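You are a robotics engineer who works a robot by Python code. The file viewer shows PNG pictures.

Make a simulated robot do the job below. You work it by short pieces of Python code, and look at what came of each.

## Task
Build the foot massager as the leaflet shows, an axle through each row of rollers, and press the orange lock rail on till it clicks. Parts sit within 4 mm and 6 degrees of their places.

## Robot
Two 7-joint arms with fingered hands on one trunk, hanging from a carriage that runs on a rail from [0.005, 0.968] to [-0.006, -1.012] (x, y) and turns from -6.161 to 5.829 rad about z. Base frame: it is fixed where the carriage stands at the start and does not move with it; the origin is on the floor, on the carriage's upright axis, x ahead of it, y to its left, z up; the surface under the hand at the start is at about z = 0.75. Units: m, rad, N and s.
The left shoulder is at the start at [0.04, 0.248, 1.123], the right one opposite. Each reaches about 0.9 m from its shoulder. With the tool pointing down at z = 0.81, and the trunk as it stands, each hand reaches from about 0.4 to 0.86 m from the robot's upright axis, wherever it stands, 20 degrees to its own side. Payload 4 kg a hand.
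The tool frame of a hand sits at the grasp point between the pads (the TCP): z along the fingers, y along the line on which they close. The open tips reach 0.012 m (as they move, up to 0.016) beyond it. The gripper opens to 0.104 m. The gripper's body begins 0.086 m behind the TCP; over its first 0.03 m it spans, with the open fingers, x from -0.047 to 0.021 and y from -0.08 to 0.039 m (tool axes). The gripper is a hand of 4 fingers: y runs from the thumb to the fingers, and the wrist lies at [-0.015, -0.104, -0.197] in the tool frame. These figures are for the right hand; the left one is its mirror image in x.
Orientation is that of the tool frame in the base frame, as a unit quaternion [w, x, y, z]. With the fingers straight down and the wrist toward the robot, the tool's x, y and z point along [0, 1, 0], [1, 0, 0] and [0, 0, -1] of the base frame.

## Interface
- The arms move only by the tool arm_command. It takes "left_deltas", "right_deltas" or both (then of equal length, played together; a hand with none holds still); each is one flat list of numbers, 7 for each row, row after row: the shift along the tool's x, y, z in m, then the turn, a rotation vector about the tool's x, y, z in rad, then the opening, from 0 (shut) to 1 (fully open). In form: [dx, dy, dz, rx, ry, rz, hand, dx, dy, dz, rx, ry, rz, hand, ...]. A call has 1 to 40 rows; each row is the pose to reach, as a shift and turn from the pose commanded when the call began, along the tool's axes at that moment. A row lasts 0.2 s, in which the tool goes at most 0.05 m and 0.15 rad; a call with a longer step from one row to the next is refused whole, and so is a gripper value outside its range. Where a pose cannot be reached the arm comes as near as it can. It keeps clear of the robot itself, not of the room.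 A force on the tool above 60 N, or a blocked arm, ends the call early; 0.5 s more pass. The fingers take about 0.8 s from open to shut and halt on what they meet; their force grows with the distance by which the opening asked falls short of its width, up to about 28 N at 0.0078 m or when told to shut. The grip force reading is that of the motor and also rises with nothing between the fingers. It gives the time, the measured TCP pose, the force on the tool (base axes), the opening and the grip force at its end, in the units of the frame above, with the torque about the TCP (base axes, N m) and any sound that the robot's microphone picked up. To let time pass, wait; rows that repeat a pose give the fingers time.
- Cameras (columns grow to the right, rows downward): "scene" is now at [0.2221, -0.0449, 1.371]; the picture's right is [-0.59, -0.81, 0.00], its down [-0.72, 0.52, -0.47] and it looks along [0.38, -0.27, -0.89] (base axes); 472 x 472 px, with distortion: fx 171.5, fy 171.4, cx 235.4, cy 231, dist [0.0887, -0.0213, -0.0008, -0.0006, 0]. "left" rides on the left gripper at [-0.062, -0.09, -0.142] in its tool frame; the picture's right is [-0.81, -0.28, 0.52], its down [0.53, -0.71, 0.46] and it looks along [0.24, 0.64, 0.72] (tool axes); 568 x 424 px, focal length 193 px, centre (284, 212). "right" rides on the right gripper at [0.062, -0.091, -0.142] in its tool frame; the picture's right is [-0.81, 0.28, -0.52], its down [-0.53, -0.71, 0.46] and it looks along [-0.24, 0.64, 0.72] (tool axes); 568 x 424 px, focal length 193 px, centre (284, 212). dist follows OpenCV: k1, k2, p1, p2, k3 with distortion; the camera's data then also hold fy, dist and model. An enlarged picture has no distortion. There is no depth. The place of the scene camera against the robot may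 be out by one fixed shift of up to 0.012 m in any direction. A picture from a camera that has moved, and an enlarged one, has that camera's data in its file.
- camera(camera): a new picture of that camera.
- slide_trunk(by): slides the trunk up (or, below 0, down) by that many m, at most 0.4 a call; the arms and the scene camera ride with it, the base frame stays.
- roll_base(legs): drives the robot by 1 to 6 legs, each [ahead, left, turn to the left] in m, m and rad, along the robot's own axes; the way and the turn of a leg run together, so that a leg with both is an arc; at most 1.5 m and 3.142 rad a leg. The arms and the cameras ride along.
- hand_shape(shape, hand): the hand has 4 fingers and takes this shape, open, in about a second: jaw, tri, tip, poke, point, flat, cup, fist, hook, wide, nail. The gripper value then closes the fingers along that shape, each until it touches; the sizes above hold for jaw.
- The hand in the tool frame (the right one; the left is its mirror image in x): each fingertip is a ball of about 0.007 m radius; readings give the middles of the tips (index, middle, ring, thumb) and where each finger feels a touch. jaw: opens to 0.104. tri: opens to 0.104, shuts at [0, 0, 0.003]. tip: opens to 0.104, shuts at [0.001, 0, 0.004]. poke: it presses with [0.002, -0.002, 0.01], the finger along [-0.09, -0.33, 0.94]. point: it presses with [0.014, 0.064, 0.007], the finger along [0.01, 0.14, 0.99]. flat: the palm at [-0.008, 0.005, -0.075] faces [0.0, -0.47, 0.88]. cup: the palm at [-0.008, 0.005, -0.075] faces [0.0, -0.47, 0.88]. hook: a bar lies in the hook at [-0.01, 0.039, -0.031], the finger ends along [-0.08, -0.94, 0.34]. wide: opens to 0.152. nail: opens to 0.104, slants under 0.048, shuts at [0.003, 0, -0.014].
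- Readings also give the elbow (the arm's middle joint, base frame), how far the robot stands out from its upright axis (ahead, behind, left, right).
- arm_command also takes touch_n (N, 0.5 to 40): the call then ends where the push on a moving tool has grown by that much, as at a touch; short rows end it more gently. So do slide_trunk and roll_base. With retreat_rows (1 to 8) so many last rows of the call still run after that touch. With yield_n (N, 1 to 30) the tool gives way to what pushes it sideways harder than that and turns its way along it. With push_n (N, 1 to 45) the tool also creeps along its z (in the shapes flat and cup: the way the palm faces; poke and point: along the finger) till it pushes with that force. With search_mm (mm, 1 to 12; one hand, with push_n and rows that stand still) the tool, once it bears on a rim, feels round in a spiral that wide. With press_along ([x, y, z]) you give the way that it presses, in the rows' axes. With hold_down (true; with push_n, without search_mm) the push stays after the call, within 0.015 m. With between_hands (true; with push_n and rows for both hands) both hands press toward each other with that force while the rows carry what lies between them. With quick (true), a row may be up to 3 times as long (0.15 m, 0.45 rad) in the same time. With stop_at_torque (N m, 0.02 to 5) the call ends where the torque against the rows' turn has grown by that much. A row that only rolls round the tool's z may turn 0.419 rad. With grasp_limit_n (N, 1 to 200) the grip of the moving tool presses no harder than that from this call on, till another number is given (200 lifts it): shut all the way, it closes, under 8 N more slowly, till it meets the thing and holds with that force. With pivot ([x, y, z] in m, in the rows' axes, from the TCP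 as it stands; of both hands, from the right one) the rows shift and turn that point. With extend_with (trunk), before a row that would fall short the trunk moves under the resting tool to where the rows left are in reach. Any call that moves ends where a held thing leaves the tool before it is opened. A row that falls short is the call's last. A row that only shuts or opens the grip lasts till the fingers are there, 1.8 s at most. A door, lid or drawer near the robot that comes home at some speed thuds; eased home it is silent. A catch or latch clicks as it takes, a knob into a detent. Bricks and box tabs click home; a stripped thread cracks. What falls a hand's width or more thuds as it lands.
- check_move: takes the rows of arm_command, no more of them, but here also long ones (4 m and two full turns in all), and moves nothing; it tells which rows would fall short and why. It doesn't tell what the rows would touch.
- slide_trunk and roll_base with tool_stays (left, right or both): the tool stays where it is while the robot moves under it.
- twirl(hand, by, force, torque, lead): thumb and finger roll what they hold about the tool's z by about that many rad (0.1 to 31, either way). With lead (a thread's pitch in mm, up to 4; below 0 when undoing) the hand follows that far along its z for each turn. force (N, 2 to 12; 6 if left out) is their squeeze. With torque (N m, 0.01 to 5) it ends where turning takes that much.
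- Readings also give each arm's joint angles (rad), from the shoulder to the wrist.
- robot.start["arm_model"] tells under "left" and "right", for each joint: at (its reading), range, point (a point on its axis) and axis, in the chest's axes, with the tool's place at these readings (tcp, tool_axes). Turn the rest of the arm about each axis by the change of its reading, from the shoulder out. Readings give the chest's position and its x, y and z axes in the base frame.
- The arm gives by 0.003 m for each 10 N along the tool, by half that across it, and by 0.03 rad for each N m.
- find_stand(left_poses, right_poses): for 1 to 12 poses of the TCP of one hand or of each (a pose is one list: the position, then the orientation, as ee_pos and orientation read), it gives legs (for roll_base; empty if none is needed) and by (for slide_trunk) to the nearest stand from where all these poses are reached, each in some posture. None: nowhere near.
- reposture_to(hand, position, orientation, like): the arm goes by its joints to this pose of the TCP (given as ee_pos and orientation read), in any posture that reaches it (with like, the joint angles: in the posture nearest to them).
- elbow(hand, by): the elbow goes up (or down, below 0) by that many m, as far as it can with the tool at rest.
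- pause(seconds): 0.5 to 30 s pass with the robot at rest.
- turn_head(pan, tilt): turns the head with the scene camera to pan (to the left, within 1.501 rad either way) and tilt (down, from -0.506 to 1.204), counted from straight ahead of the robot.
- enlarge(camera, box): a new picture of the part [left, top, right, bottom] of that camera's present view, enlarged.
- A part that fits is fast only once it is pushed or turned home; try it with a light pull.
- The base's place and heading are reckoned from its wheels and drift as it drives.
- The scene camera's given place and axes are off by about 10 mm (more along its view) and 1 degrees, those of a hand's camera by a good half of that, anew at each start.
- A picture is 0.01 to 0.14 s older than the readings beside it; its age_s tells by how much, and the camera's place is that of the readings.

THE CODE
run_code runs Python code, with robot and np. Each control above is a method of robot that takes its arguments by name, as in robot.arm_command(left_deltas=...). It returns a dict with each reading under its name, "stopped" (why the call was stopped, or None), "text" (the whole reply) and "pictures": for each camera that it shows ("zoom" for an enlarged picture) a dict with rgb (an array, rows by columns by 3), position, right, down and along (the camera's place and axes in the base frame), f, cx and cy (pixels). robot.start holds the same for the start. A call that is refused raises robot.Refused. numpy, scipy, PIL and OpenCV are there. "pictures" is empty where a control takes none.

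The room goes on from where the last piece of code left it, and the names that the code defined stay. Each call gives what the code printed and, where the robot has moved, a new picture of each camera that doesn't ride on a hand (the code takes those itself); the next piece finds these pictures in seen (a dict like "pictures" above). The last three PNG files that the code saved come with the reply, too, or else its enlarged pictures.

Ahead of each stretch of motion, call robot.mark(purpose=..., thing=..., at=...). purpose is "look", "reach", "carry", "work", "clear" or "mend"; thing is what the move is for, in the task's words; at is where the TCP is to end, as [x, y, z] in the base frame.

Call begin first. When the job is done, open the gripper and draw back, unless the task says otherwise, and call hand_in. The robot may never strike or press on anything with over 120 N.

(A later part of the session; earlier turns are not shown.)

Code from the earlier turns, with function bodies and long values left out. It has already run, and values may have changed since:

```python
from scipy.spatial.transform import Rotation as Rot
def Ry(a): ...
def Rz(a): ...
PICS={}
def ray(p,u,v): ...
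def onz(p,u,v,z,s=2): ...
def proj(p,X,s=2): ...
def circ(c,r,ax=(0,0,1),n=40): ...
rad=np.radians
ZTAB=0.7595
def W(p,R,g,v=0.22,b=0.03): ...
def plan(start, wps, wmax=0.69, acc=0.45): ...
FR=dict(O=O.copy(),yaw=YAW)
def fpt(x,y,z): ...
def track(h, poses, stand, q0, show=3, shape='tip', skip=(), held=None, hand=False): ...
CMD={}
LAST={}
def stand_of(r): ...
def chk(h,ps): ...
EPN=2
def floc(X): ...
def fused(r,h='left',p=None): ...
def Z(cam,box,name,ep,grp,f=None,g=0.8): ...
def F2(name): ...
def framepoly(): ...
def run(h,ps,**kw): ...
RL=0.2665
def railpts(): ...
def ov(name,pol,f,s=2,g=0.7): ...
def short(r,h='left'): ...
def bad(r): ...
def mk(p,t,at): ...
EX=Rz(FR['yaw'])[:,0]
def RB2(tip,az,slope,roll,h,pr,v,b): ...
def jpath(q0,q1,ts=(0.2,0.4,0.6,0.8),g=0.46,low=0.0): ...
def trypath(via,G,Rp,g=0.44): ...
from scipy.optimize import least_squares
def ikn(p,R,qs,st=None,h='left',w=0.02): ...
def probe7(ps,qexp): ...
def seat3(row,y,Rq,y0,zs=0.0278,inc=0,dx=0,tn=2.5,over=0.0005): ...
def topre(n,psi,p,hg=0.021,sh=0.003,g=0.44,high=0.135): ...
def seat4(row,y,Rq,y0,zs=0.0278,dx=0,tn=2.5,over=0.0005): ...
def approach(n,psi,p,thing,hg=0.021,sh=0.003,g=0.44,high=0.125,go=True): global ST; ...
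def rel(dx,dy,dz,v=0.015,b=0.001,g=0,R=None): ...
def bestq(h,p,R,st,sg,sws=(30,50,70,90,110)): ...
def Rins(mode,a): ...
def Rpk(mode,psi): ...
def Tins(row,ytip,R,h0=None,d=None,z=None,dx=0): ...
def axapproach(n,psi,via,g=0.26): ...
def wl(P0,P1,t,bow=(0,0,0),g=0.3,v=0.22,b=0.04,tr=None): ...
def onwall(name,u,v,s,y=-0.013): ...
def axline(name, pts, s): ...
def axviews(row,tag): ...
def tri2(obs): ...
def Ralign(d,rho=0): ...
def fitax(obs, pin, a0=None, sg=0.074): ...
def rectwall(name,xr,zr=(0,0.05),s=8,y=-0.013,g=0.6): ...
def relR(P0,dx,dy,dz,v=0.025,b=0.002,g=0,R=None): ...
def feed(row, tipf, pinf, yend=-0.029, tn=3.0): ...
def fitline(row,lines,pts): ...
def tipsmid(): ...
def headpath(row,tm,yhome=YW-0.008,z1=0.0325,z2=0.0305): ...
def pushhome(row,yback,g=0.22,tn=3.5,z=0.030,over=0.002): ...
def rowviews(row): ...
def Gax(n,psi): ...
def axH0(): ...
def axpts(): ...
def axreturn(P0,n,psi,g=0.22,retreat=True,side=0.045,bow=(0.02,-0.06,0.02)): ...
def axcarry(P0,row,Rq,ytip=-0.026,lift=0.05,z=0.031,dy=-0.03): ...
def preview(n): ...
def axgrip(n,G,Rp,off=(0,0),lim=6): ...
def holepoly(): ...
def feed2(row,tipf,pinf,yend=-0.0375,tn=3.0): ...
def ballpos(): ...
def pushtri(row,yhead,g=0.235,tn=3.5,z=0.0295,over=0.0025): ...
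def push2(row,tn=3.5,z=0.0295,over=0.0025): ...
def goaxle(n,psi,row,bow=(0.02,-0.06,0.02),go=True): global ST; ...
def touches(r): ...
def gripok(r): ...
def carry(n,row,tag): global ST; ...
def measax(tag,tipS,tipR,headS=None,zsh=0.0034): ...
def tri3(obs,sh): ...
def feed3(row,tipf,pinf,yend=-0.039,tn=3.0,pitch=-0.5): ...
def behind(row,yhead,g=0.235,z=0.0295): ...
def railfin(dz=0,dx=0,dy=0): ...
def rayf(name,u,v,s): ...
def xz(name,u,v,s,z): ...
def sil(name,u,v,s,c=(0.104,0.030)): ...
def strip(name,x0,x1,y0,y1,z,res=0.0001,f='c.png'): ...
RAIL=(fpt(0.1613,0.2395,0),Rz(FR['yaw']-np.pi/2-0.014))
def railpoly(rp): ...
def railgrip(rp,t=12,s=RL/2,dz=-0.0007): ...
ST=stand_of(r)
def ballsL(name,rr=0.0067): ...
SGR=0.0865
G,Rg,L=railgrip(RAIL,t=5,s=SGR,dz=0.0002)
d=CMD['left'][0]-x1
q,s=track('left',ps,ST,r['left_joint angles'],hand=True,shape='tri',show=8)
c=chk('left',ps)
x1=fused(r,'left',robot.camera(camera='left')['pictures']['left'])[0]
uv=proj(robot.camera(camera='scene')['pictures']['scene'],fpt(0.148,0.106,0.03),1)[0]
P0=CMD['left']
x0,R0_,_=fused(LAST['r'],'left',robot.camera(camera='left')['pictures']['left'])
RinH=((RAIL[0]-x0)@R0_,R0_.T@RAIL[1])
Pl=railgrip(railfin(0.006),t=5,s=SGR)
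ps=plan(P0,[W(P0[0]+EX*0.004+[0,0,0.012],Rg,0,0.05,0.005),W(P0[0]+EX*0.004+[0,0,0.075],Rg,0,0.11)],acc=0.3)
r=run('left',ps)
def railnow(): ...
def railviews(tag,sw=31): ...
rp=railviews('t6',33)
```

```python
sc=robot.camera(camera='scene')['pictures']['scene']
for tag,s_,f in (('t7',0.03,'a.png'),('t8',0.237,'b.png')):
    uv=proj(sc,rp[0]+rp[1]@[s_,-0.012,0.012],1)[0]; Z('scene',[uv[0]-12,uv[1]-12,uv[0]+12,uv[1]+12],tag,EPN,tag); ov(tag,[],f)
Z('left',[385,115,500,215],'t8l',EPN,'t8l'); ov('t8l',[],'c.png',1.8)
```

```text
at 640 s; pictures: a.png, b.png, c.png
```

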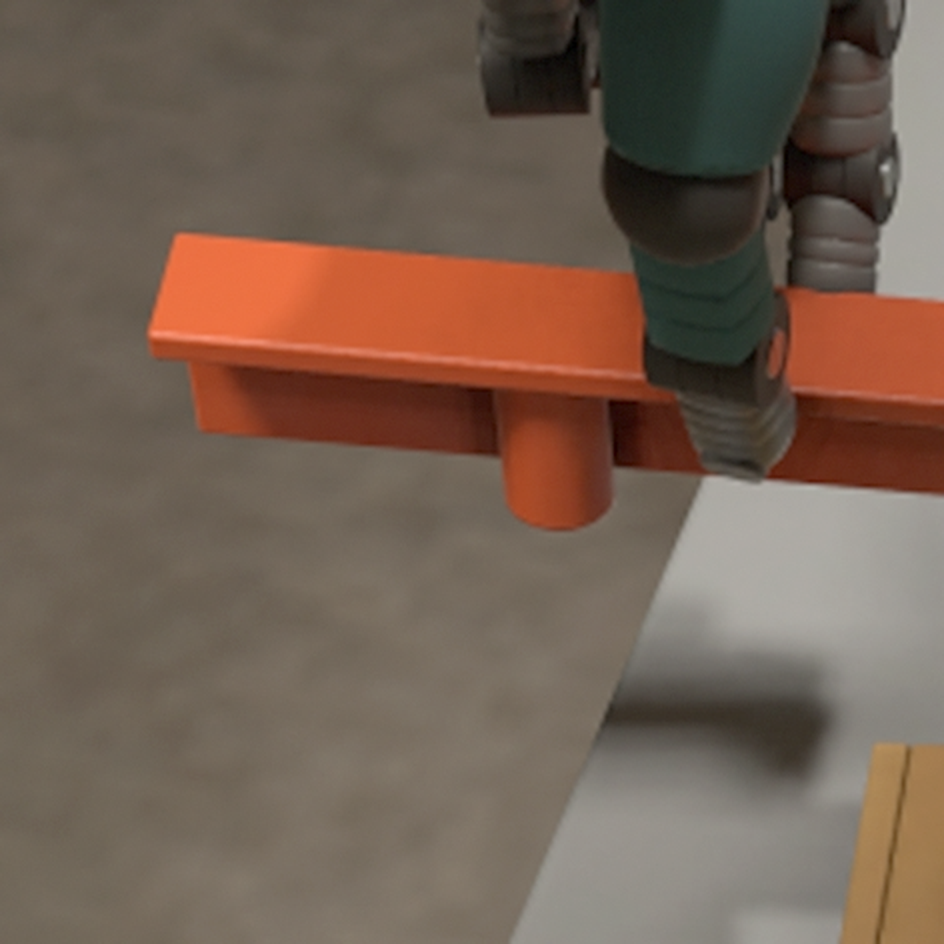

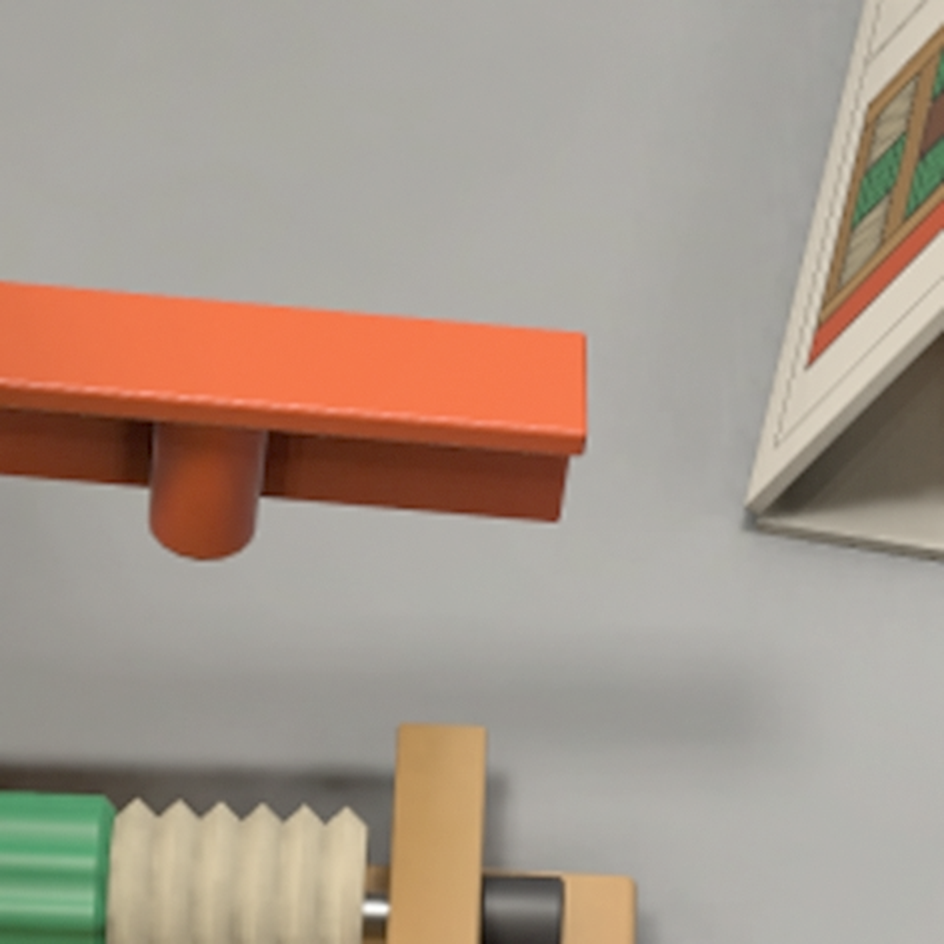

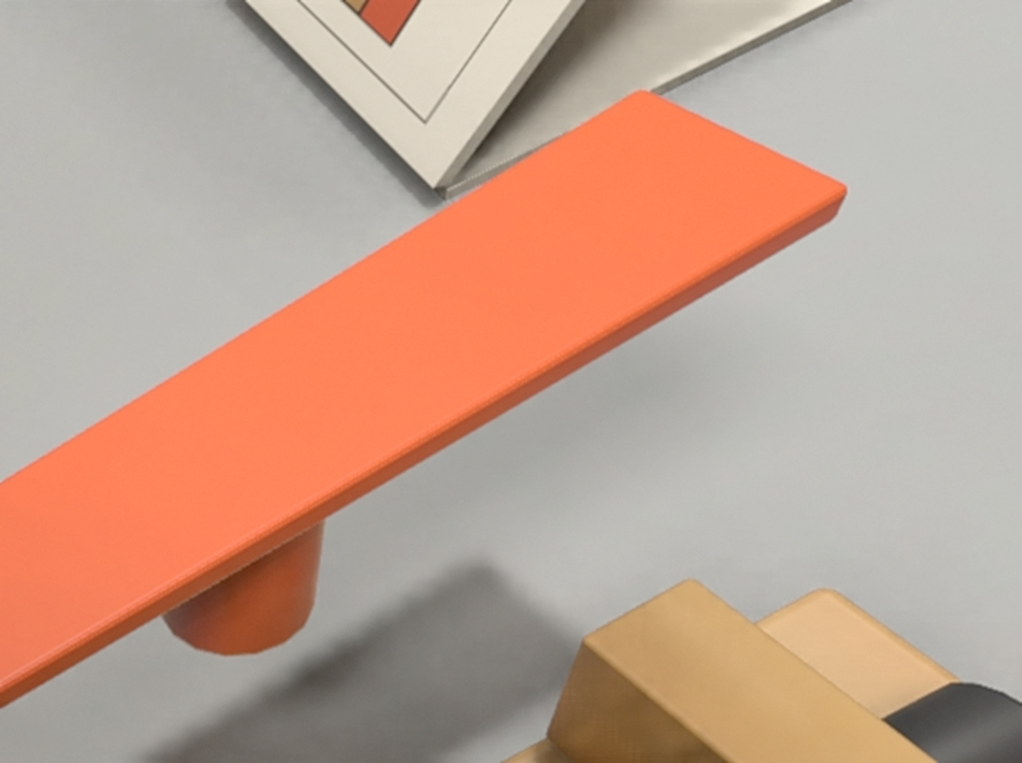

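```python
SH=dict(W=0.0237,H=0.0318,yb=0.0125,rb=0.008,tw=0.004,tp=0.004,sb=0.078,L=RL)
def feat(n,S):
    s=RL/2+(-1 if n[0]=='N' else 1)*S['L']/2
    return np.array({'L':(s,0,0.0318),'R':(s,-S['W'],0.0318),'Rb':(s,-S['W'],0.0318-S['tp']),'b':(s,-S['tw'],0.0318-S['H']),'Lb':(s,0,0.0318-S['H'])}[n[1:]])
def fitrail(rp,obs,free=(),prior=(0.01,0.3),S0=None):
    S0=dict(S0 or SH); cams={o[0]:F2(o[0]) for o in obs}; c=np.array([RL/2,-0.012,0.016])
    def un(x):
        S=dict(S0); 
        for k,v in zip(free,x[6:]): S[k]+=v
        R=rp[1]@Rot.from_rotvec(x[3:6]).as_matrix(); return rp[0]+rp[1]@(c+x[:3])-R@c,R,S
    def res(x):
        t,R,S=un(x); o=[]
        for name,n,u,v in obs:
            p=cams[name]; s=2 if PICS[name]['cam']=='scene' else 1.8
            if n[0]=='B':
                C=t+R@np.array([RL/2+(-1 if n=='B1' else 1)*S['sb'],-S['yb'],0.0318-S['H']]); o_,d=ray(p,u/s,v/s); X=o_+d*((C-o_)@R[:,2])/(d@R[:,2]); o+=[(np.linalg.norm(X-C)-S['rb'])/0.0007]
            elif n[0]=='e':
                a=t+R@feat('N'+n[1:],S); o_,d=ray(p,u/s,v/s); m=np.cross(d,R[:,0]); o+=[(a-o_)@m/np.linalg.norm(m)/0.0005]
            else:
                X=t+R@feat(n,S); o+=list((proj(p,X,1)[0]-np.array([u,v])/s)/p['f']*np.linalg.norm(X-p['position'])/0.0005)
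        return np.r_[o,x[:3]/prior[0],x[3:6]/prior[1],x[6:]/0.0015]
    s=least_squares(res,np.zeros(6+len(free)),x_scale=0.01); sd=np.sqrt(np.diag(np.linalg.inv(s.jac.T@s.jac))); t,R,S=un(s.x)
    print('fit',np.round(s.x[:3]*1000,1),np.round(np.degrees(s.x[3:6]),1),'sd',np.round(sd[:3]*1000,1),np.round(np.degrees(sd[3:6]),1),{k:(round(S[k]*1000,1),round(e*1000,1)) for k,e in zip(free,sd[6:])}); print(' res',np.round(res(s.x)[:-6-len(free)]*0.5,1)); return (t,R),S
obs=[('t7','NL',176,233),('t7','NR',148,335),('t7','NRb',153,358),('t7','Nb',198,431)]+[('t7','B1',*u) for u in [(508,505),(530,524),(560,530),(595,520),(611,500)]]
obs+=[('t8','FL',586,334),('t8','FR',586,436),('t8','FRb',583,454),('t8','Fb',558,522)]+[('t8','B2',*u) for u in [(151,532),(172,553),(203,560),(238,551),(254,528)]]
obs+=[('t8l','FL',644,88),('t8l','FR',849,186),('t8l','FRb',836,216),('t8l','eL',0,483),('t8l','eRb',0,708)]+[('t8l','B2',*u) for u in [(163,618),(188,644),(235,655),(283,645),(310,616)]]
obs+=[('t6l','eL',275,501),('t6l','eRb',300,583),('t6l','eL',48,643),('t6l','eRb',60,722)]
rp1,S1=fitrail(rp,obs,free=('W','H','yb','rb','tw','tp','sb','L'))
rp2,_=fitrail(rp,obs)
ov('t6l',railpoly(rp1),'a.png',1.8); ov('t6',railpoly(rp1),'b.png')
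```

```text
fit [-2.2  1.1 -4.8] [-2.9  3.9  1.6] sd [0.2 0.4 0.4] [1.  0.2 0.2] {'W': (np.float64(23.0), np.float64(0.3)), 'H': (np.float64(32.7), np.float64(0.6)), 'yb': (np.float64(12.3), np.float64(0.6)), 'rb': (np.float64(8.3), np.float64(0.3)), 'tw': (np.float64(5.1), np.float64(0.9)), 'tp': (np.float64(3.9), np.float64(0.4)), 'sb': (np.float64(78.1), np.float64(0.3)), 'L': (np.float64(268.3), np.float64(0.4))}
 res [ 0.1  0.2 -0.1 -0.1 -0.3 -0.3  0.3 -0.2 -0.  -0.   0.1 -0.1 -0.3 -0.2
  0.1 -0.2 -0.1 -0.3  0.3  0.2  0.1 -0.1  0.1  0.1 -0.   0.   0.  -0.1
 -0.1  0.  -0.1 -0.1  0.1 -0.3  0.3  0.2  0.   0.1 -0.1  0.1  0.1 -0.4
  0.6]
fit [-2.   0.1 -4.1] [-5.8  4.   1.9] sd [0.2 0.3 0.3] [0.5 0.2 0.2] {}
 res [ 1.1  0.5  0.6 -0.3  0.4 -0.4  1.  -0.5  0.   0.3  0.5  0.3  0.  -1.
  0.2 -0.8 -0.5 -0.9  0.1 -0.5 -0.5  0.2  0.5  0.5  0.2  0.2 -1.2  0.8
  0.2  0.   0.5  0.1  0.3  0.2  1.2  0.7  0.1 -0.3 -0.8  0.4  0.7 -0.1
  1.2]
at 640 s; pictures: a.png, b.png
```

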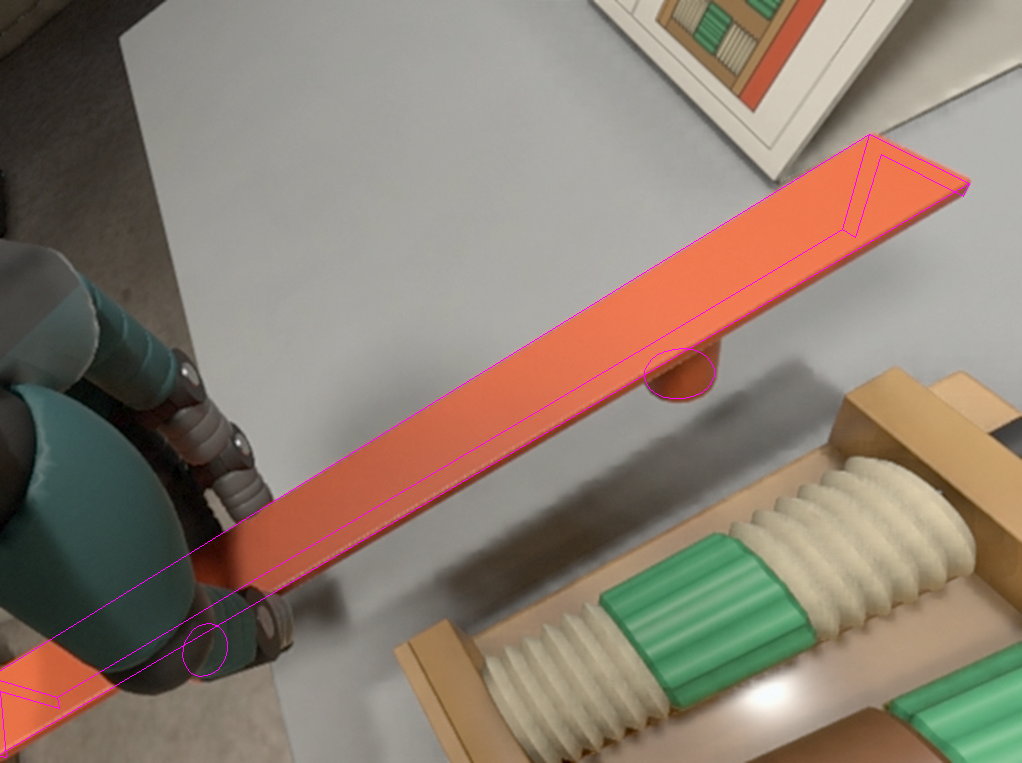

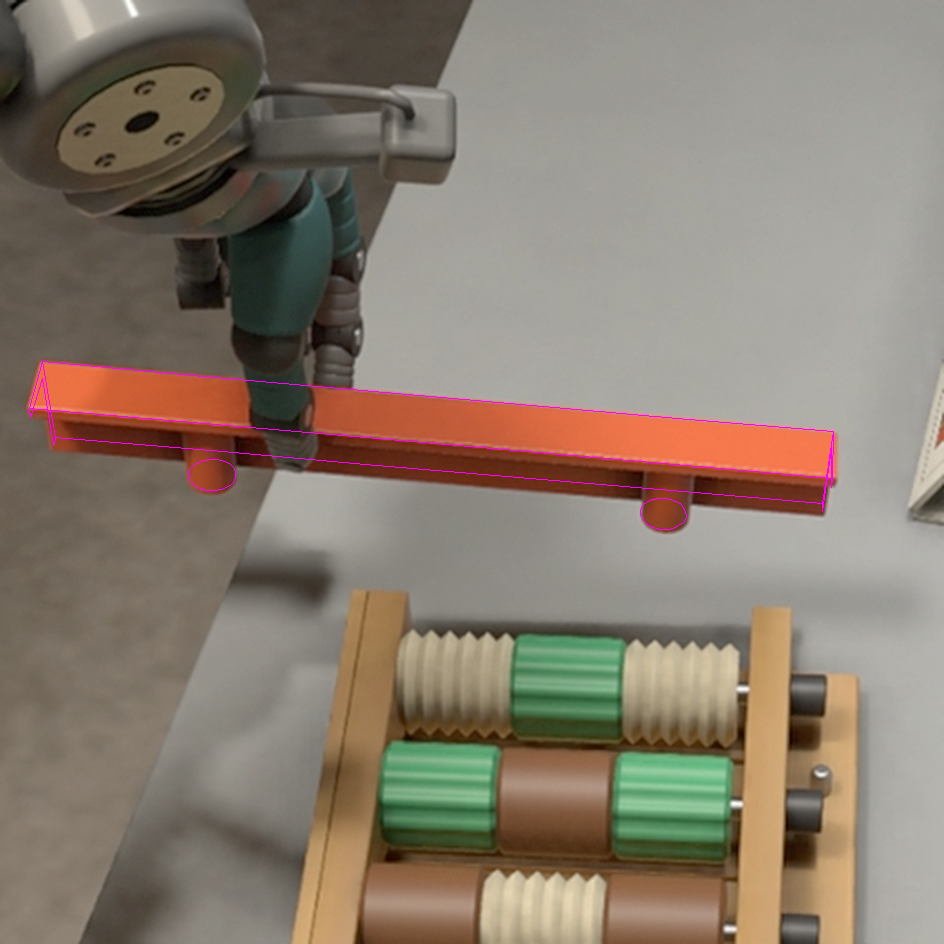

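```python
SH=dict(S1); RW=0.0232
x0,R0_,_=fused(LAST['r'],'left',robot.camera(camera='left')['pictures']['left']); RinH=((rp1[0]-x0)@R0_,R0_.T@rp1[1])
def railpoly(rp):
    T=lambda L: np.array([rp[0]+rp[1]@np.array(v) for v in L]); pol=[]; zb=0.0318-SH['H']; W_=SH['W']
    pr_=[(0,zb),(0,0.0318),(-W_,0.0318),(-W_,0.028),(-SH['tw'],0.028),(-SH['tw'],zb),(0,zb)]; s0,s1=RL/2-SH['L']/2,RL/2+SH['L']/2
    for s in (s0,s1): pol.append(T([(s,y,z) for y,z in pr_]))
    for y,z in [(0,zb),(0,0.0318),(-W_,0.0318)]: pol.append(T([(s,y,z) for s in np.linspace(s0,s1,6)]))
    for s in (RL/2-0.078,RL/2+0.078): pol.append(T([(s+SH['rb']*np.cos(a),-SH['yb']+SH['rb']*np.sin(a),zb) for a in np.linspace(0,2*np.pi,25)]))
    return pol
def railat(zb,dx=0,dy=0):   # socket mouths at height zb over the dowels
    R=Rz(FR['yaw']+np.pi); return fpt(dx,-0.026+dy,zb)-R@np.array([RL/2,-SH['yb'],0.0318-SH['H']]),R
def tcpfor(rp): R=rp[1]@RinH[1].T; return rp[0]-R@RinH[0],R
def mouths(rp): return [floc(rp[0]+rp[1]@np.array([RL/2+k*0.078,-SH['yb'],0.0318-SH['H']])) for k in (-1,1)]
P0=CMD['left']; A=tcpfor(railat(0.078,0.004,-0.004)); B=tcpfor(railat(0.030,0,-0.001))
ps=plan(P0,[W(A[0],A[1],0,0.2,0.025),W(B[0],B[1],0,0.08)],wmax=0.6,acc=0.35); c=chk('left',ps); print(len(ps),c[:60])
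q,s=track('left',ps,ST,LAST['r']['left_joint angles'],hand=True,shape='tri',show=8,held=(RinH[0]+railpts()@RinH[1].T,0.002),skip=['rail']); print(np.round(q,2),s)
print([round(float(min((p+(RinH[0]+railpts()@RinH[1].T)@R.T)[:,2])-ZTAB),3) for p,R,g in ps]); print(np.round(Rz(FR['yaw']).T@B[1],3))
```

```text
17 every row is in reach
left fingertips at the last pose, as n
[ 1.42  1.01 -1.77  1.17  2.19 -0.86 -0.96] n=17 bad [] marg [1.3 1.2 0.6 1.  0.7 1.1 2. ] sw 76..76 | held/wallR 6@16 tipT/wallR 18@16 held/4R 21@16 tipT/4R 21@16 held/2R 21@16 held/5R 23@2 held/base 23@16 held/3R 23@16
[0.064, 0.065, 0.067, 0.069, 0.07, 0.072, 0.073, 0.074, 0.076, 0.077, 0.078, 0.079, 0.08, 0.079, 0.06, 0.045, 0.033]
[[ 0.997 -0.032 -0.066]
 [-0.029 -0.999  0.04 ]
 [-0.067 -0.038 -0.997]]
at 640 s; pictures: scene
```

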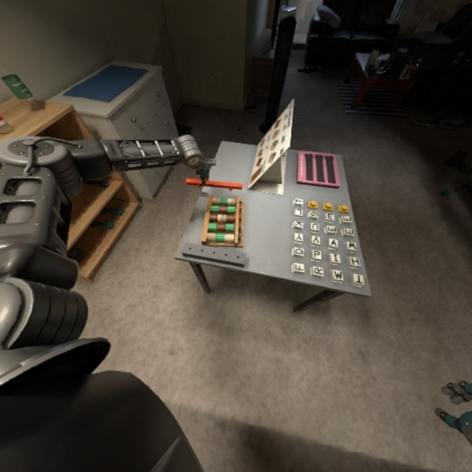

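```python
B=tcpfor(railat(0.033,0,-0.001)); ps=plan(P0,[W(A[0],A[1],0,0.2,0.025),W(B[0],B[1],0,0.08)],wmax=0.6,acc=0.35)
mk('carry','orange lock rail, onto its dowels',tcpfor(railat(0.016))[0]); r=run('left',ps); short(r,'left'); print(bad(r),r['left_fingertips']); ST=stand_of(r)
rp=railviews('u1',29); print(mouths(rp))
```

```text
off: pos [-0.4  0.3  0.4] rot [0.09 0.04 0.08]
  t 643.9 stop None F [0.9, 0.4, 0.0] w 0.0196 gf 15.5 q [1.379, 1.023, -1.703, 1.175, 2.143, -0.88, -0.939] elb [0.4823, 0.1212, 1.1263] ['left_touch: [[-0.0077, 0.0116, 0.0037], [0.0089, 0.0104, 0.0039], -, [0.0016, -0.013, 0.0032]]']
False [[-0.0076, 0.0162, 0.0039], [0.0089, 0.0163, 0.0044], [0.0254, -0.0036, -0.0661], [0.001, -0.0167, 0.0033]]
[array([ 0.0777, -0.0265,  0.0336]), array([-0.0783, -0.0267,  0.0337])]
at 644 s; pictures: scene, a.png, b.png
```

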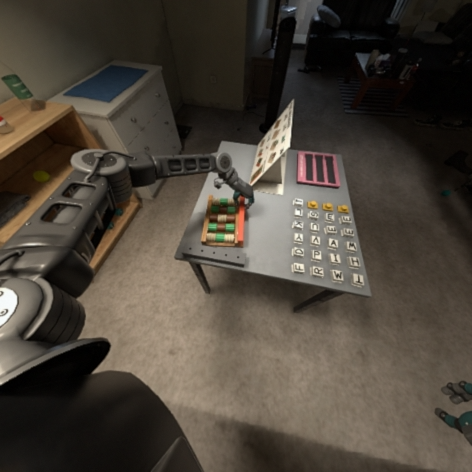

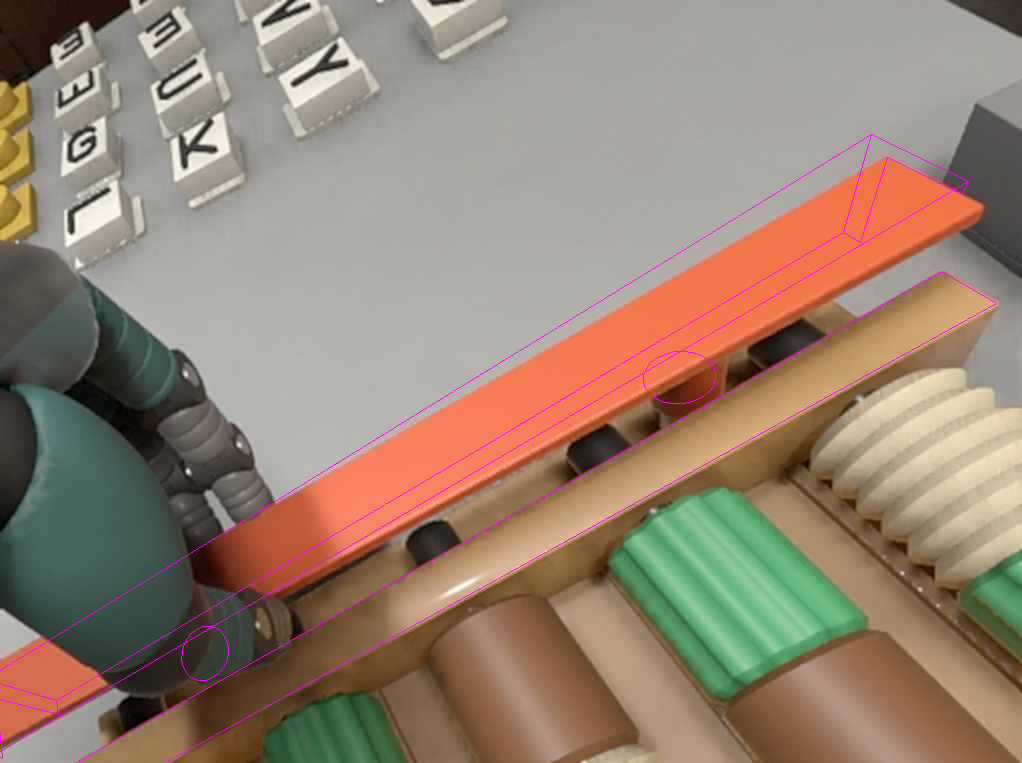

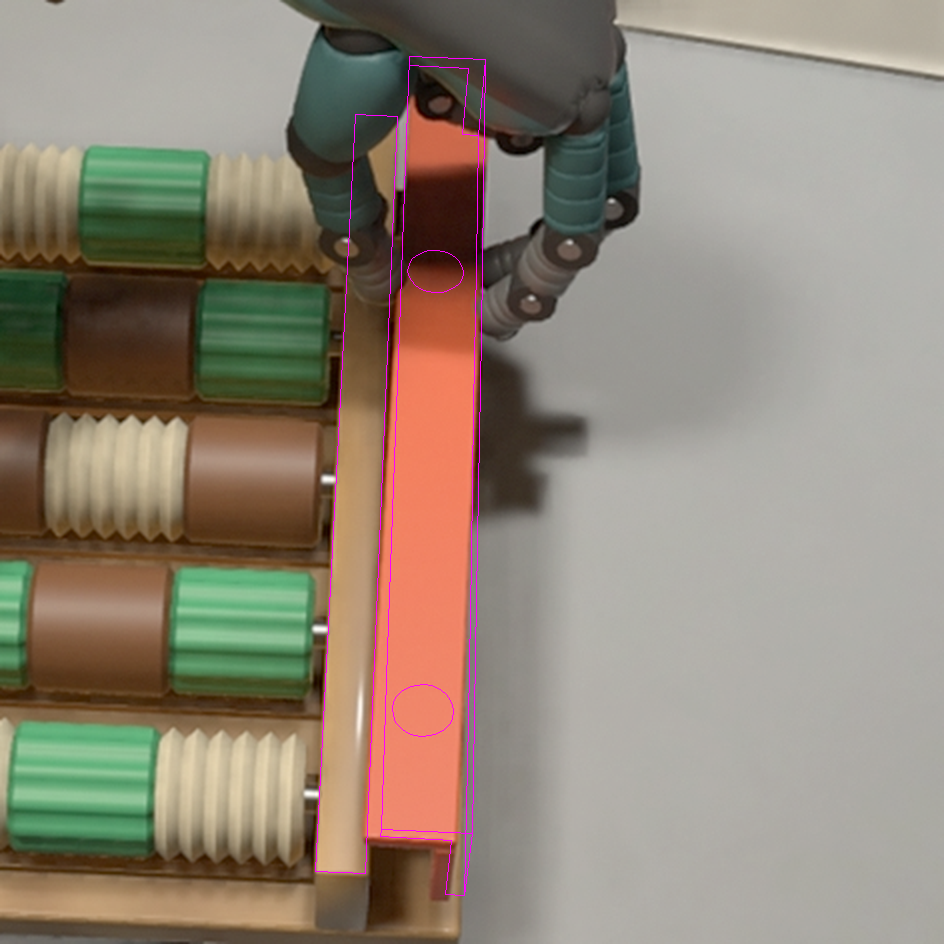

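```python
def closeups(tag):
    sc=robot.camera(camera='scene')['pictures']['scene']
    for t_,X,f in ((tag+'n',fpt(-0.12,-0.02,0.04),'a.png'),(tag+'f',fpt(0.085,-0.02,0.05),'b.png')):
        uv=proj(sc,X,1)[0]; Z('scene',[uv[0]-12,uv[1]-12,uv[0]+12,uv[1]+12],t_,EPN,t_); ov(t_,framepoly(),f)
    Z('left',[380,120,510,225],tag+'h',EPN,tag+'h'); ov(tag+'h',framepoly(),'c.png',1.8)
closeups('u1')
```

```text
at 644 s; pictures: a.png, b.png, c.png
```

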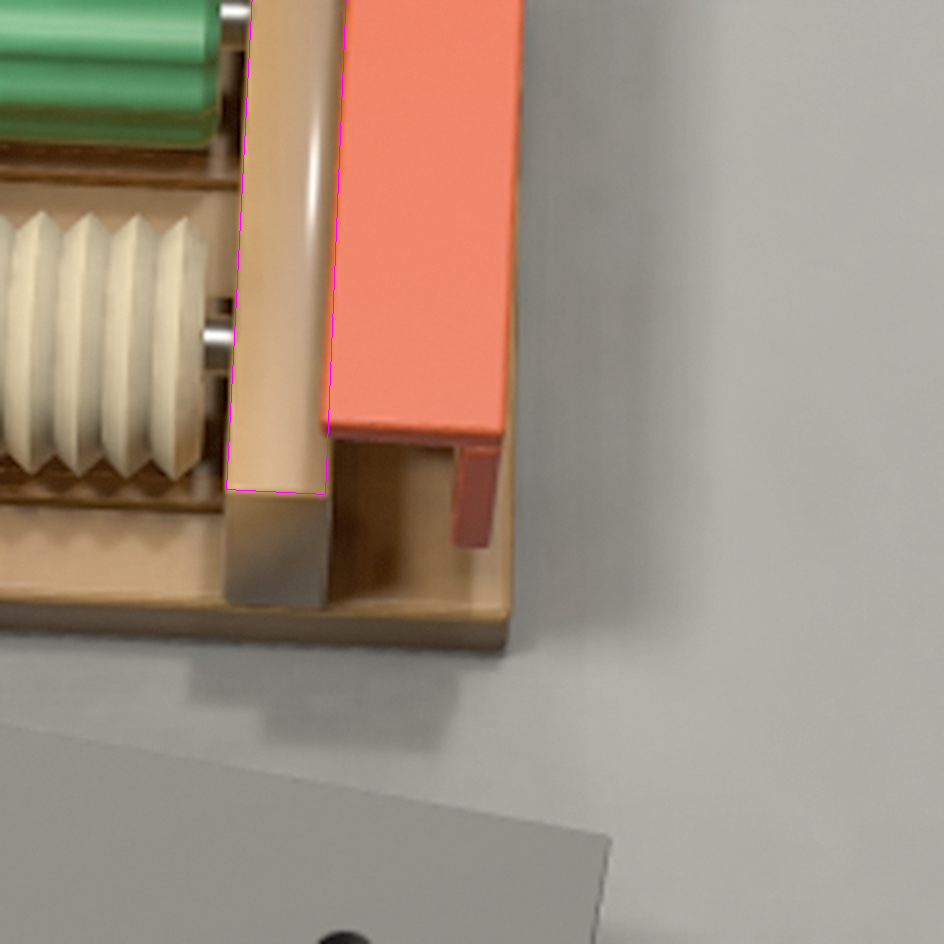

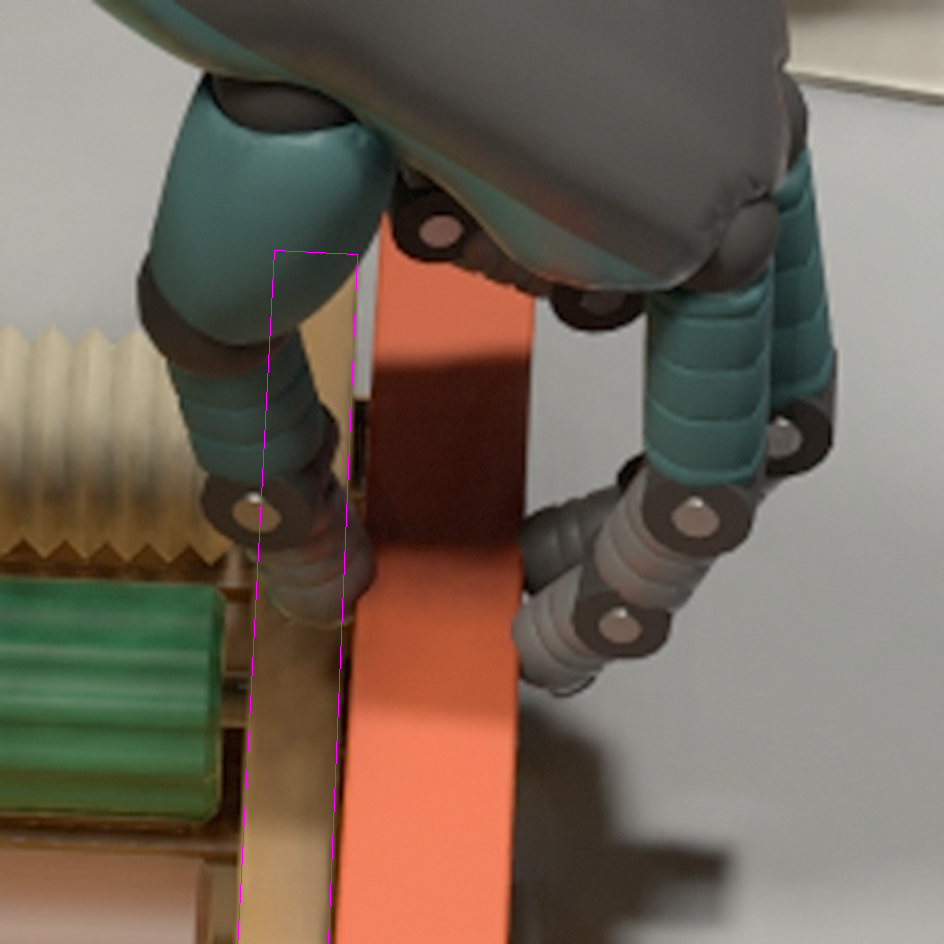

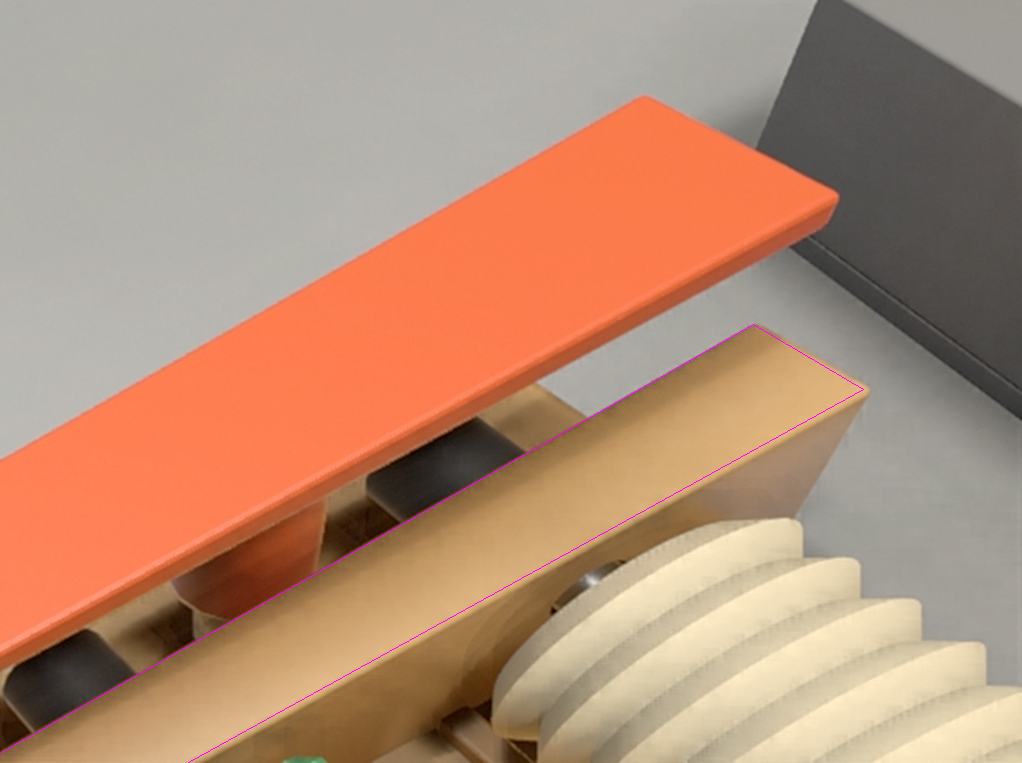

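```python
obs=[('u1n','FR',321,421),('u1n','FL',504,426),('u1n','FRb',322,438),('u1n','FLb',488,549),('u1n','Fb',451,547),('u1n','eR',343,2),('u1n','eL',522,2)]
obs+=[('u1f','eR',376,320),('u1f','eR',340,850),('u1f','eL',532,320),('u1f','eL',510,850)]
obs+=[('u1h','FL',646,94),('u1h','FR',841,196),('u1h','FRb',827,224),('u1h','eL',0,458),('u1h','eRb',0,673)]+[('u1h','B2',*u) for u in [(173,583),(192,607),(225,618)]]
obs+=[('u1l','eL',276,502),('u1l','eL',45,641),('u1l','eRb',300,591),('u1l','eRb',60,712)]
rpA,SA=fitrail(rp,obs,free=('W','H','tw','tp')); print(mouths(rpA)); print(np.round(np.degrees(Rot.from_matrix(railat(0)[1].T@rpA[1]).as_rotvec()),2))
rpB,_=fitrail(rp,obs); print(mouths(rpB)); print(np.round(np.degrees(Rot.from_matrix(railat(0)[1].T@rpB[1]).as_rotvec()),2))
ov('u1n',railpoly(rpA),'a.png'); ov('u1l',railpoly(rpA)+[circ(fpt(k*0.078,-0.026,0.02),0.004,np.array([0,0,1.])) for k in (-1,1)],'b.png',1.8); ov('u1h',railpoly(rpA)+[circ(fpt(k*0.078,-0.026,z),0.004,np.array([0,0,1.])) for k in (-1,1) for z in (0.01,0.018)],'c.png',1.8)
```

```text
fit [-0.2 -1.5 -0.4] [ 0.4  1.5 -1.2] sd [0.2 0.3 0.5] [0.7 0.2 0.1] {'W': (np.float64(23.3), np.float64(0.2)), 'H': (np.float64(33.3), np.float64(0.6)), 'tw': (np.float64(5.0), np.float64(0.6)), 'tp': (np.float64(3.9), np.float64(0.4))}
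 res [-0.3 -0.  -0.4  0.8 -0.5 -0.4  0.  -0.  -0.  -0.1 -0.4  0.2 -0.  -0.2
 -0.1  0.2 -0.1 -0.2 -0.2 -0.  -0.2 -0.3  0.3 -0.2 -0.   0.1 -0.   0.5
 -1.3 -0.6  1.5]
[array([ 0.0783, -0.0267,  0.0352]), array([-0.0776, -0.0237,  0.0312])]
[ 0.26  1.46 -1.12]
fit [-0.1 -1.6 -0.5] [ 0.6  1.5 -1.2] sd [0.2 0.2 0.4] [0.6 0.2 0.1] {}
 res [-0.2  0.1 -0.6  0.8 -0.4 -0.3  0.  -0.2 -0.2 -0.3 -0.5  0.4 -0.2 -0.4
  0.1  0.4  0.1 -0.1 -0.4 -0.  -0.4 -0.3  0.4 -0.3  0.1  0.3  0.2  0.6
 -1.2 -0.7  1.4]
[array([ 0.0782, -0.0267,  0.0352]), array([-0.0777, -0.0237,  0.0312])]
[ 0.5   1.46 -1.13]
at 644 s; pictures: a.png, b.png, c.png
```

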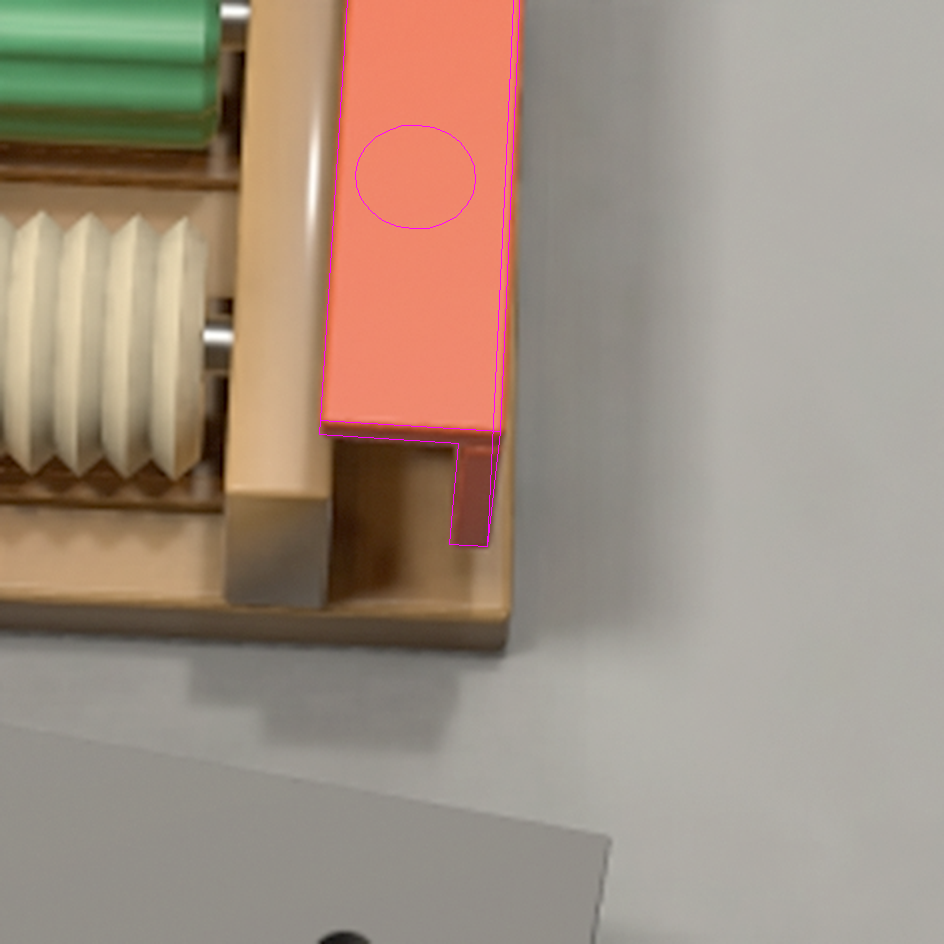

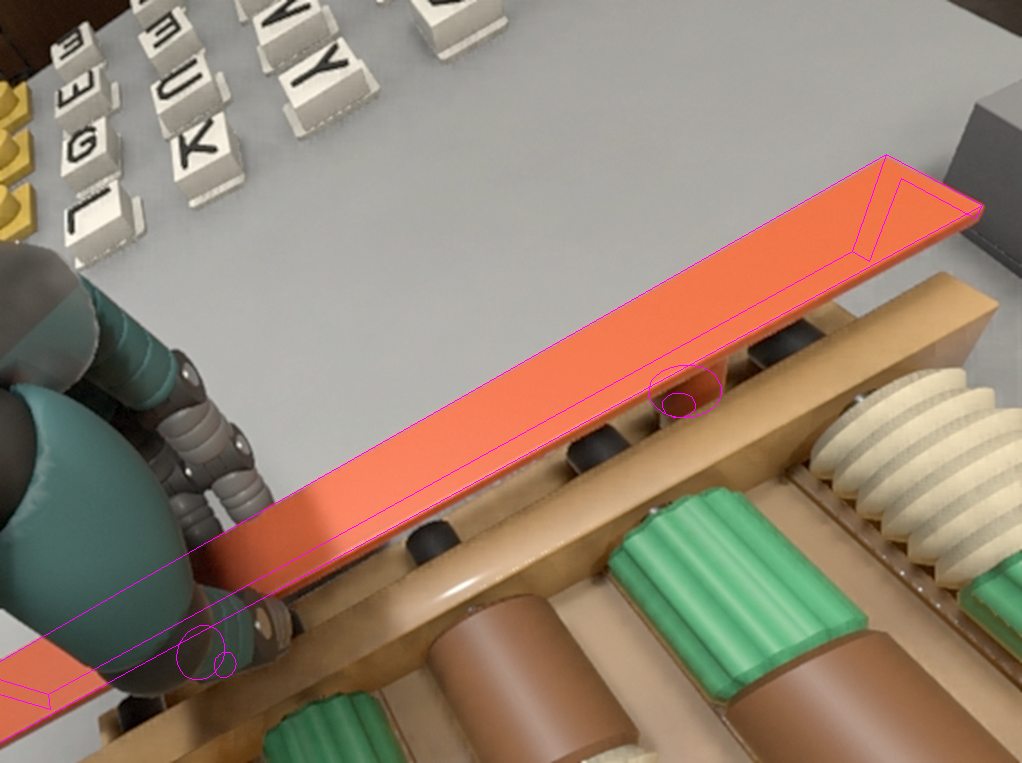

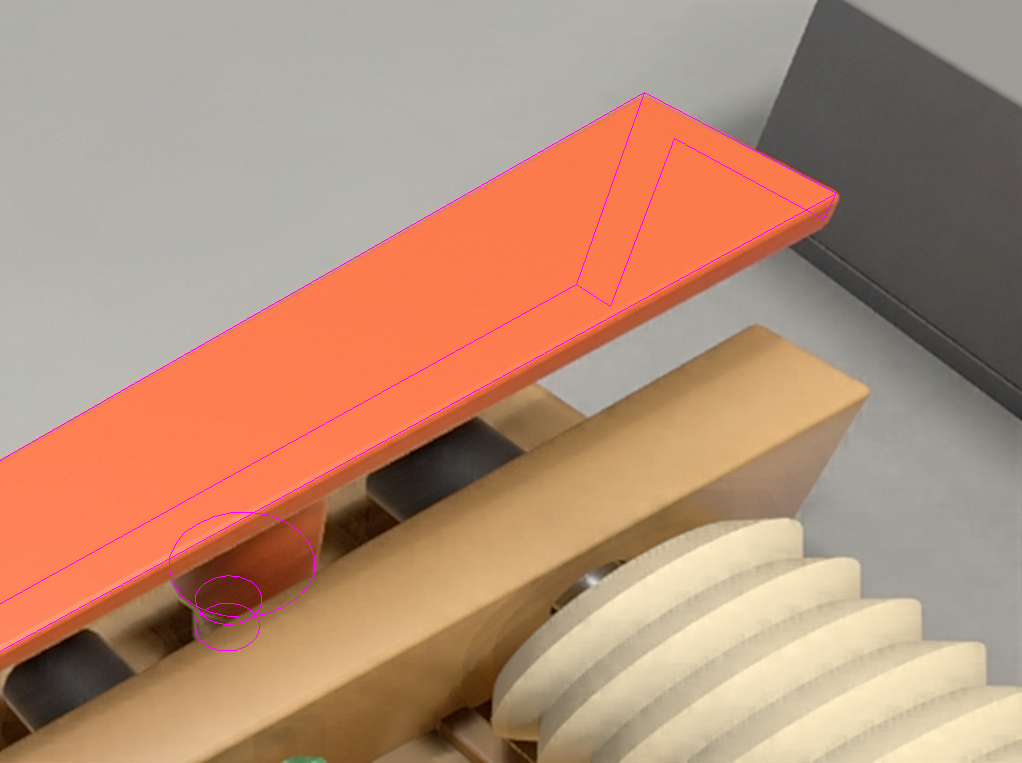

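```python
print('dowels',floc(onz(F2('t2'),734,450,ZTAB+0.020,2)),floc(onz(F2('t2'),726,752,ZTAB+0.020,2)),floc(onz(F2('t6'),821,773,ZTAB+0.020,2)),floc(onz(F2('t5'),853,654,ZTAB+0.020,2)))
x0,R0_,_=fused(LAST['r'],'left',robot.camera(camera='left')['pictures']['left']); RinH=((rpA[0]-x0)@R0_,R0_.T@rpA[1])
print('thumb in rail',np.round((np.array([0.0005,-0.0167,0.0035])-RinH[0])@RinH[1],4),'fingers',np.round((np.array([0,0.0163,0.0042])-RinH[0])@RinH[1],4))
P0=CMD['left']; dc=P0[0]-x0; dR=P0[1]@R0_.T
def cmdfor(zb,dx=0,dy=0,pitch=0,yaw=0):
    p,R=tcpfor(railat(zb,dx,dy)); Q=Rz(FR['yaw'])@Rz(rad(yaw))@Ry(rad(pitch))@Rz(FR['yaw']).T; return p+dc,dR@Q@R
a=cmdfor(0.0245,0,-0.0002,0.15,0.15); b=cmdfor(0.0135,0,-0.0002,0.2,0.2)
ps=plan(P0,[W(a[0],a[1],0,0.025,0.002),W(b[0],b[1],0,0.02)],acc=0.2); print(len(ps),chk('left',ps)[:30]); print([np.round(floc(p),4) for p,R,g in ps])
```

```text
dowels [ 0.0774 -0.0256  0.02  ] [-0.0784 -0.0261  0.02  ] [ 0.0774 -0.0254  0.02  ] [ 0.078  -0.0257  0.02  ]
thumb in rail [ 0.0863 -0.0283  0.0316] fingers [0.0873 0.0046 0.0295]
5 every row is in reach
left fin
[array([ 0.0465, -0.0273,  0.0646]), array([ 0.0467, -0.0274,  0.0601]), array([ 0.0468, -0.0274,  0.056 ]), array([ 0.0468, -0.0274,  0.0521]), array([ 0.0468, -0.0274,  0.0482])]
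at 644 s; pictures: scene
```

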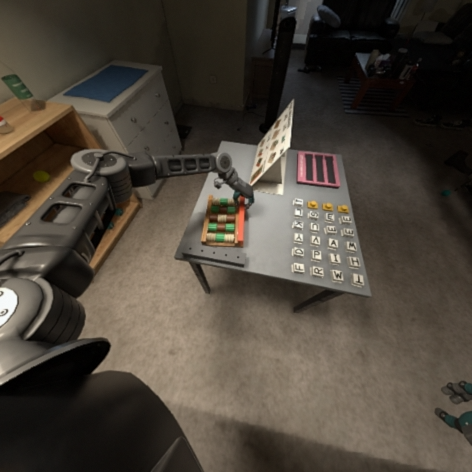

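```python
a=cmdfor(0.0245,-0.0002,0.0001,0.15,0.15); b=cmdfor(0.0135,-0.0002,0.0001,0.2,0.2)
ps=plan(P0,[W(a[0],a[1],0,0.025,0.002),W(b[0],b[1],0,0.018)],acc=0.2)
mk('carry','orange lock rail, onto its dowels',b[0]); r=run('left',ps,touch_n=3); short(r,'left'); print(r['text'])
rp=railnow(); print(mouths(rp)); closeups('u2')
```

```text
off: pos [-0.1 -0.2  5.9] rot [-0.22  0.05 -0.15]
  t 645.7 stop stopped in row 6 (left hand): the force on the tool changed by as much as was asked; the commanded pose now lies on the row's line, as far along as the tool got F [0.0, -0.2, 0.7] w 0.0196 gf 16.2 q [1.337, 0.997, -1.684, 1.122, 2.173, -0.883, -0.956] elb [0.4812, 0.1141, 1.1176] ['left_touch: [[-0.0082, 0.0125, 0.0044], [0.0089, 0.0111, 0.0039], -, [0.0007, -0.0131, 0.0031]]']
clock: 645.7
left_ee_pos: [0.7271, -0.19, 0.8055]
left_orientation: [-0.016, 0.996, 0.066, -0.05]
left_wrist_force: [0.0, -0.2, 0.7]
left_torque: [0.02, -0.03, -0.02]
left_width: 0.0196
left_finger_force: 16.2
left_shape: tri
left_fingertips: [[-0.0076, 0.0162, 0.0039], [0.0089, 0.0163, 0.0044], [0.0254, -0.0036, -0.0661], [0.0004, -0.0174, 0.0033]]
left_touch: [[-0.0082, 0.0125, 0.0044], [0.0089, 0.0111, 0.0039], -, [0.0007, -0.0131, 0.0031]]
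left_joint angles: [1.337, 0.997, -1.684, 1.122, 2.173, -0.883, -0.956]
left_elbow: [0.4812, 0.1141, 1.1176]
right_ee_pos: [0.191, -0.6951, 0.9271]
right_orientation: [-0.001, 0.923, 0.385, -0.001]
right_wrist_force: [-0.1, -0.5, 0.1]
right_torque: [0.01, 0.04, -0.04]
right_width: 0.0308
right_finger_force: 0.1
right_shape: tri
right_fingertips: [[0.009, 0.0223, 0.0035], [-0.0089, 0.0228, 0.004], [-0.0252, -0.0069, -0.0543], [0.0004, -0.0234, 0.0028]]
right_joint angles: [0.129, 0.878, -0.058, 2.311, 0.616, -1.614, 0.707]
right_elbow: [-0.2073, -0.6249, 0.9627]
left joints allow a turn about the tool's z of: [0.698, -3.142]
trunk travel left (down, up): [-0.371, 0.392]
robot x, y, heading: [0.002, -0.1633, -0.617]
stands out: [0.674, 0.094, 0.576, 0.58]
chest position: [-0.0012, -0.1614, 1.1693]
chest axes: [[0.8165, -0.5774, 0.0], [0.5774, 0.8165, 0.0001], [-0.0001, -0.0001, 1.0]]
head pan, tilt: [0.799, 1.0]
stopped in row 6 (left hand): the force on the tool changed by as much as was asked; the commanded pose now lies on the row's line, as far along as the tool got
[array([ 0.0777, -0.0267,  0.0189]), array([-0.0783, -0.0266,  0.0196])]
at 646 s; pictures: scene, a.png, b.png, c.png
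```

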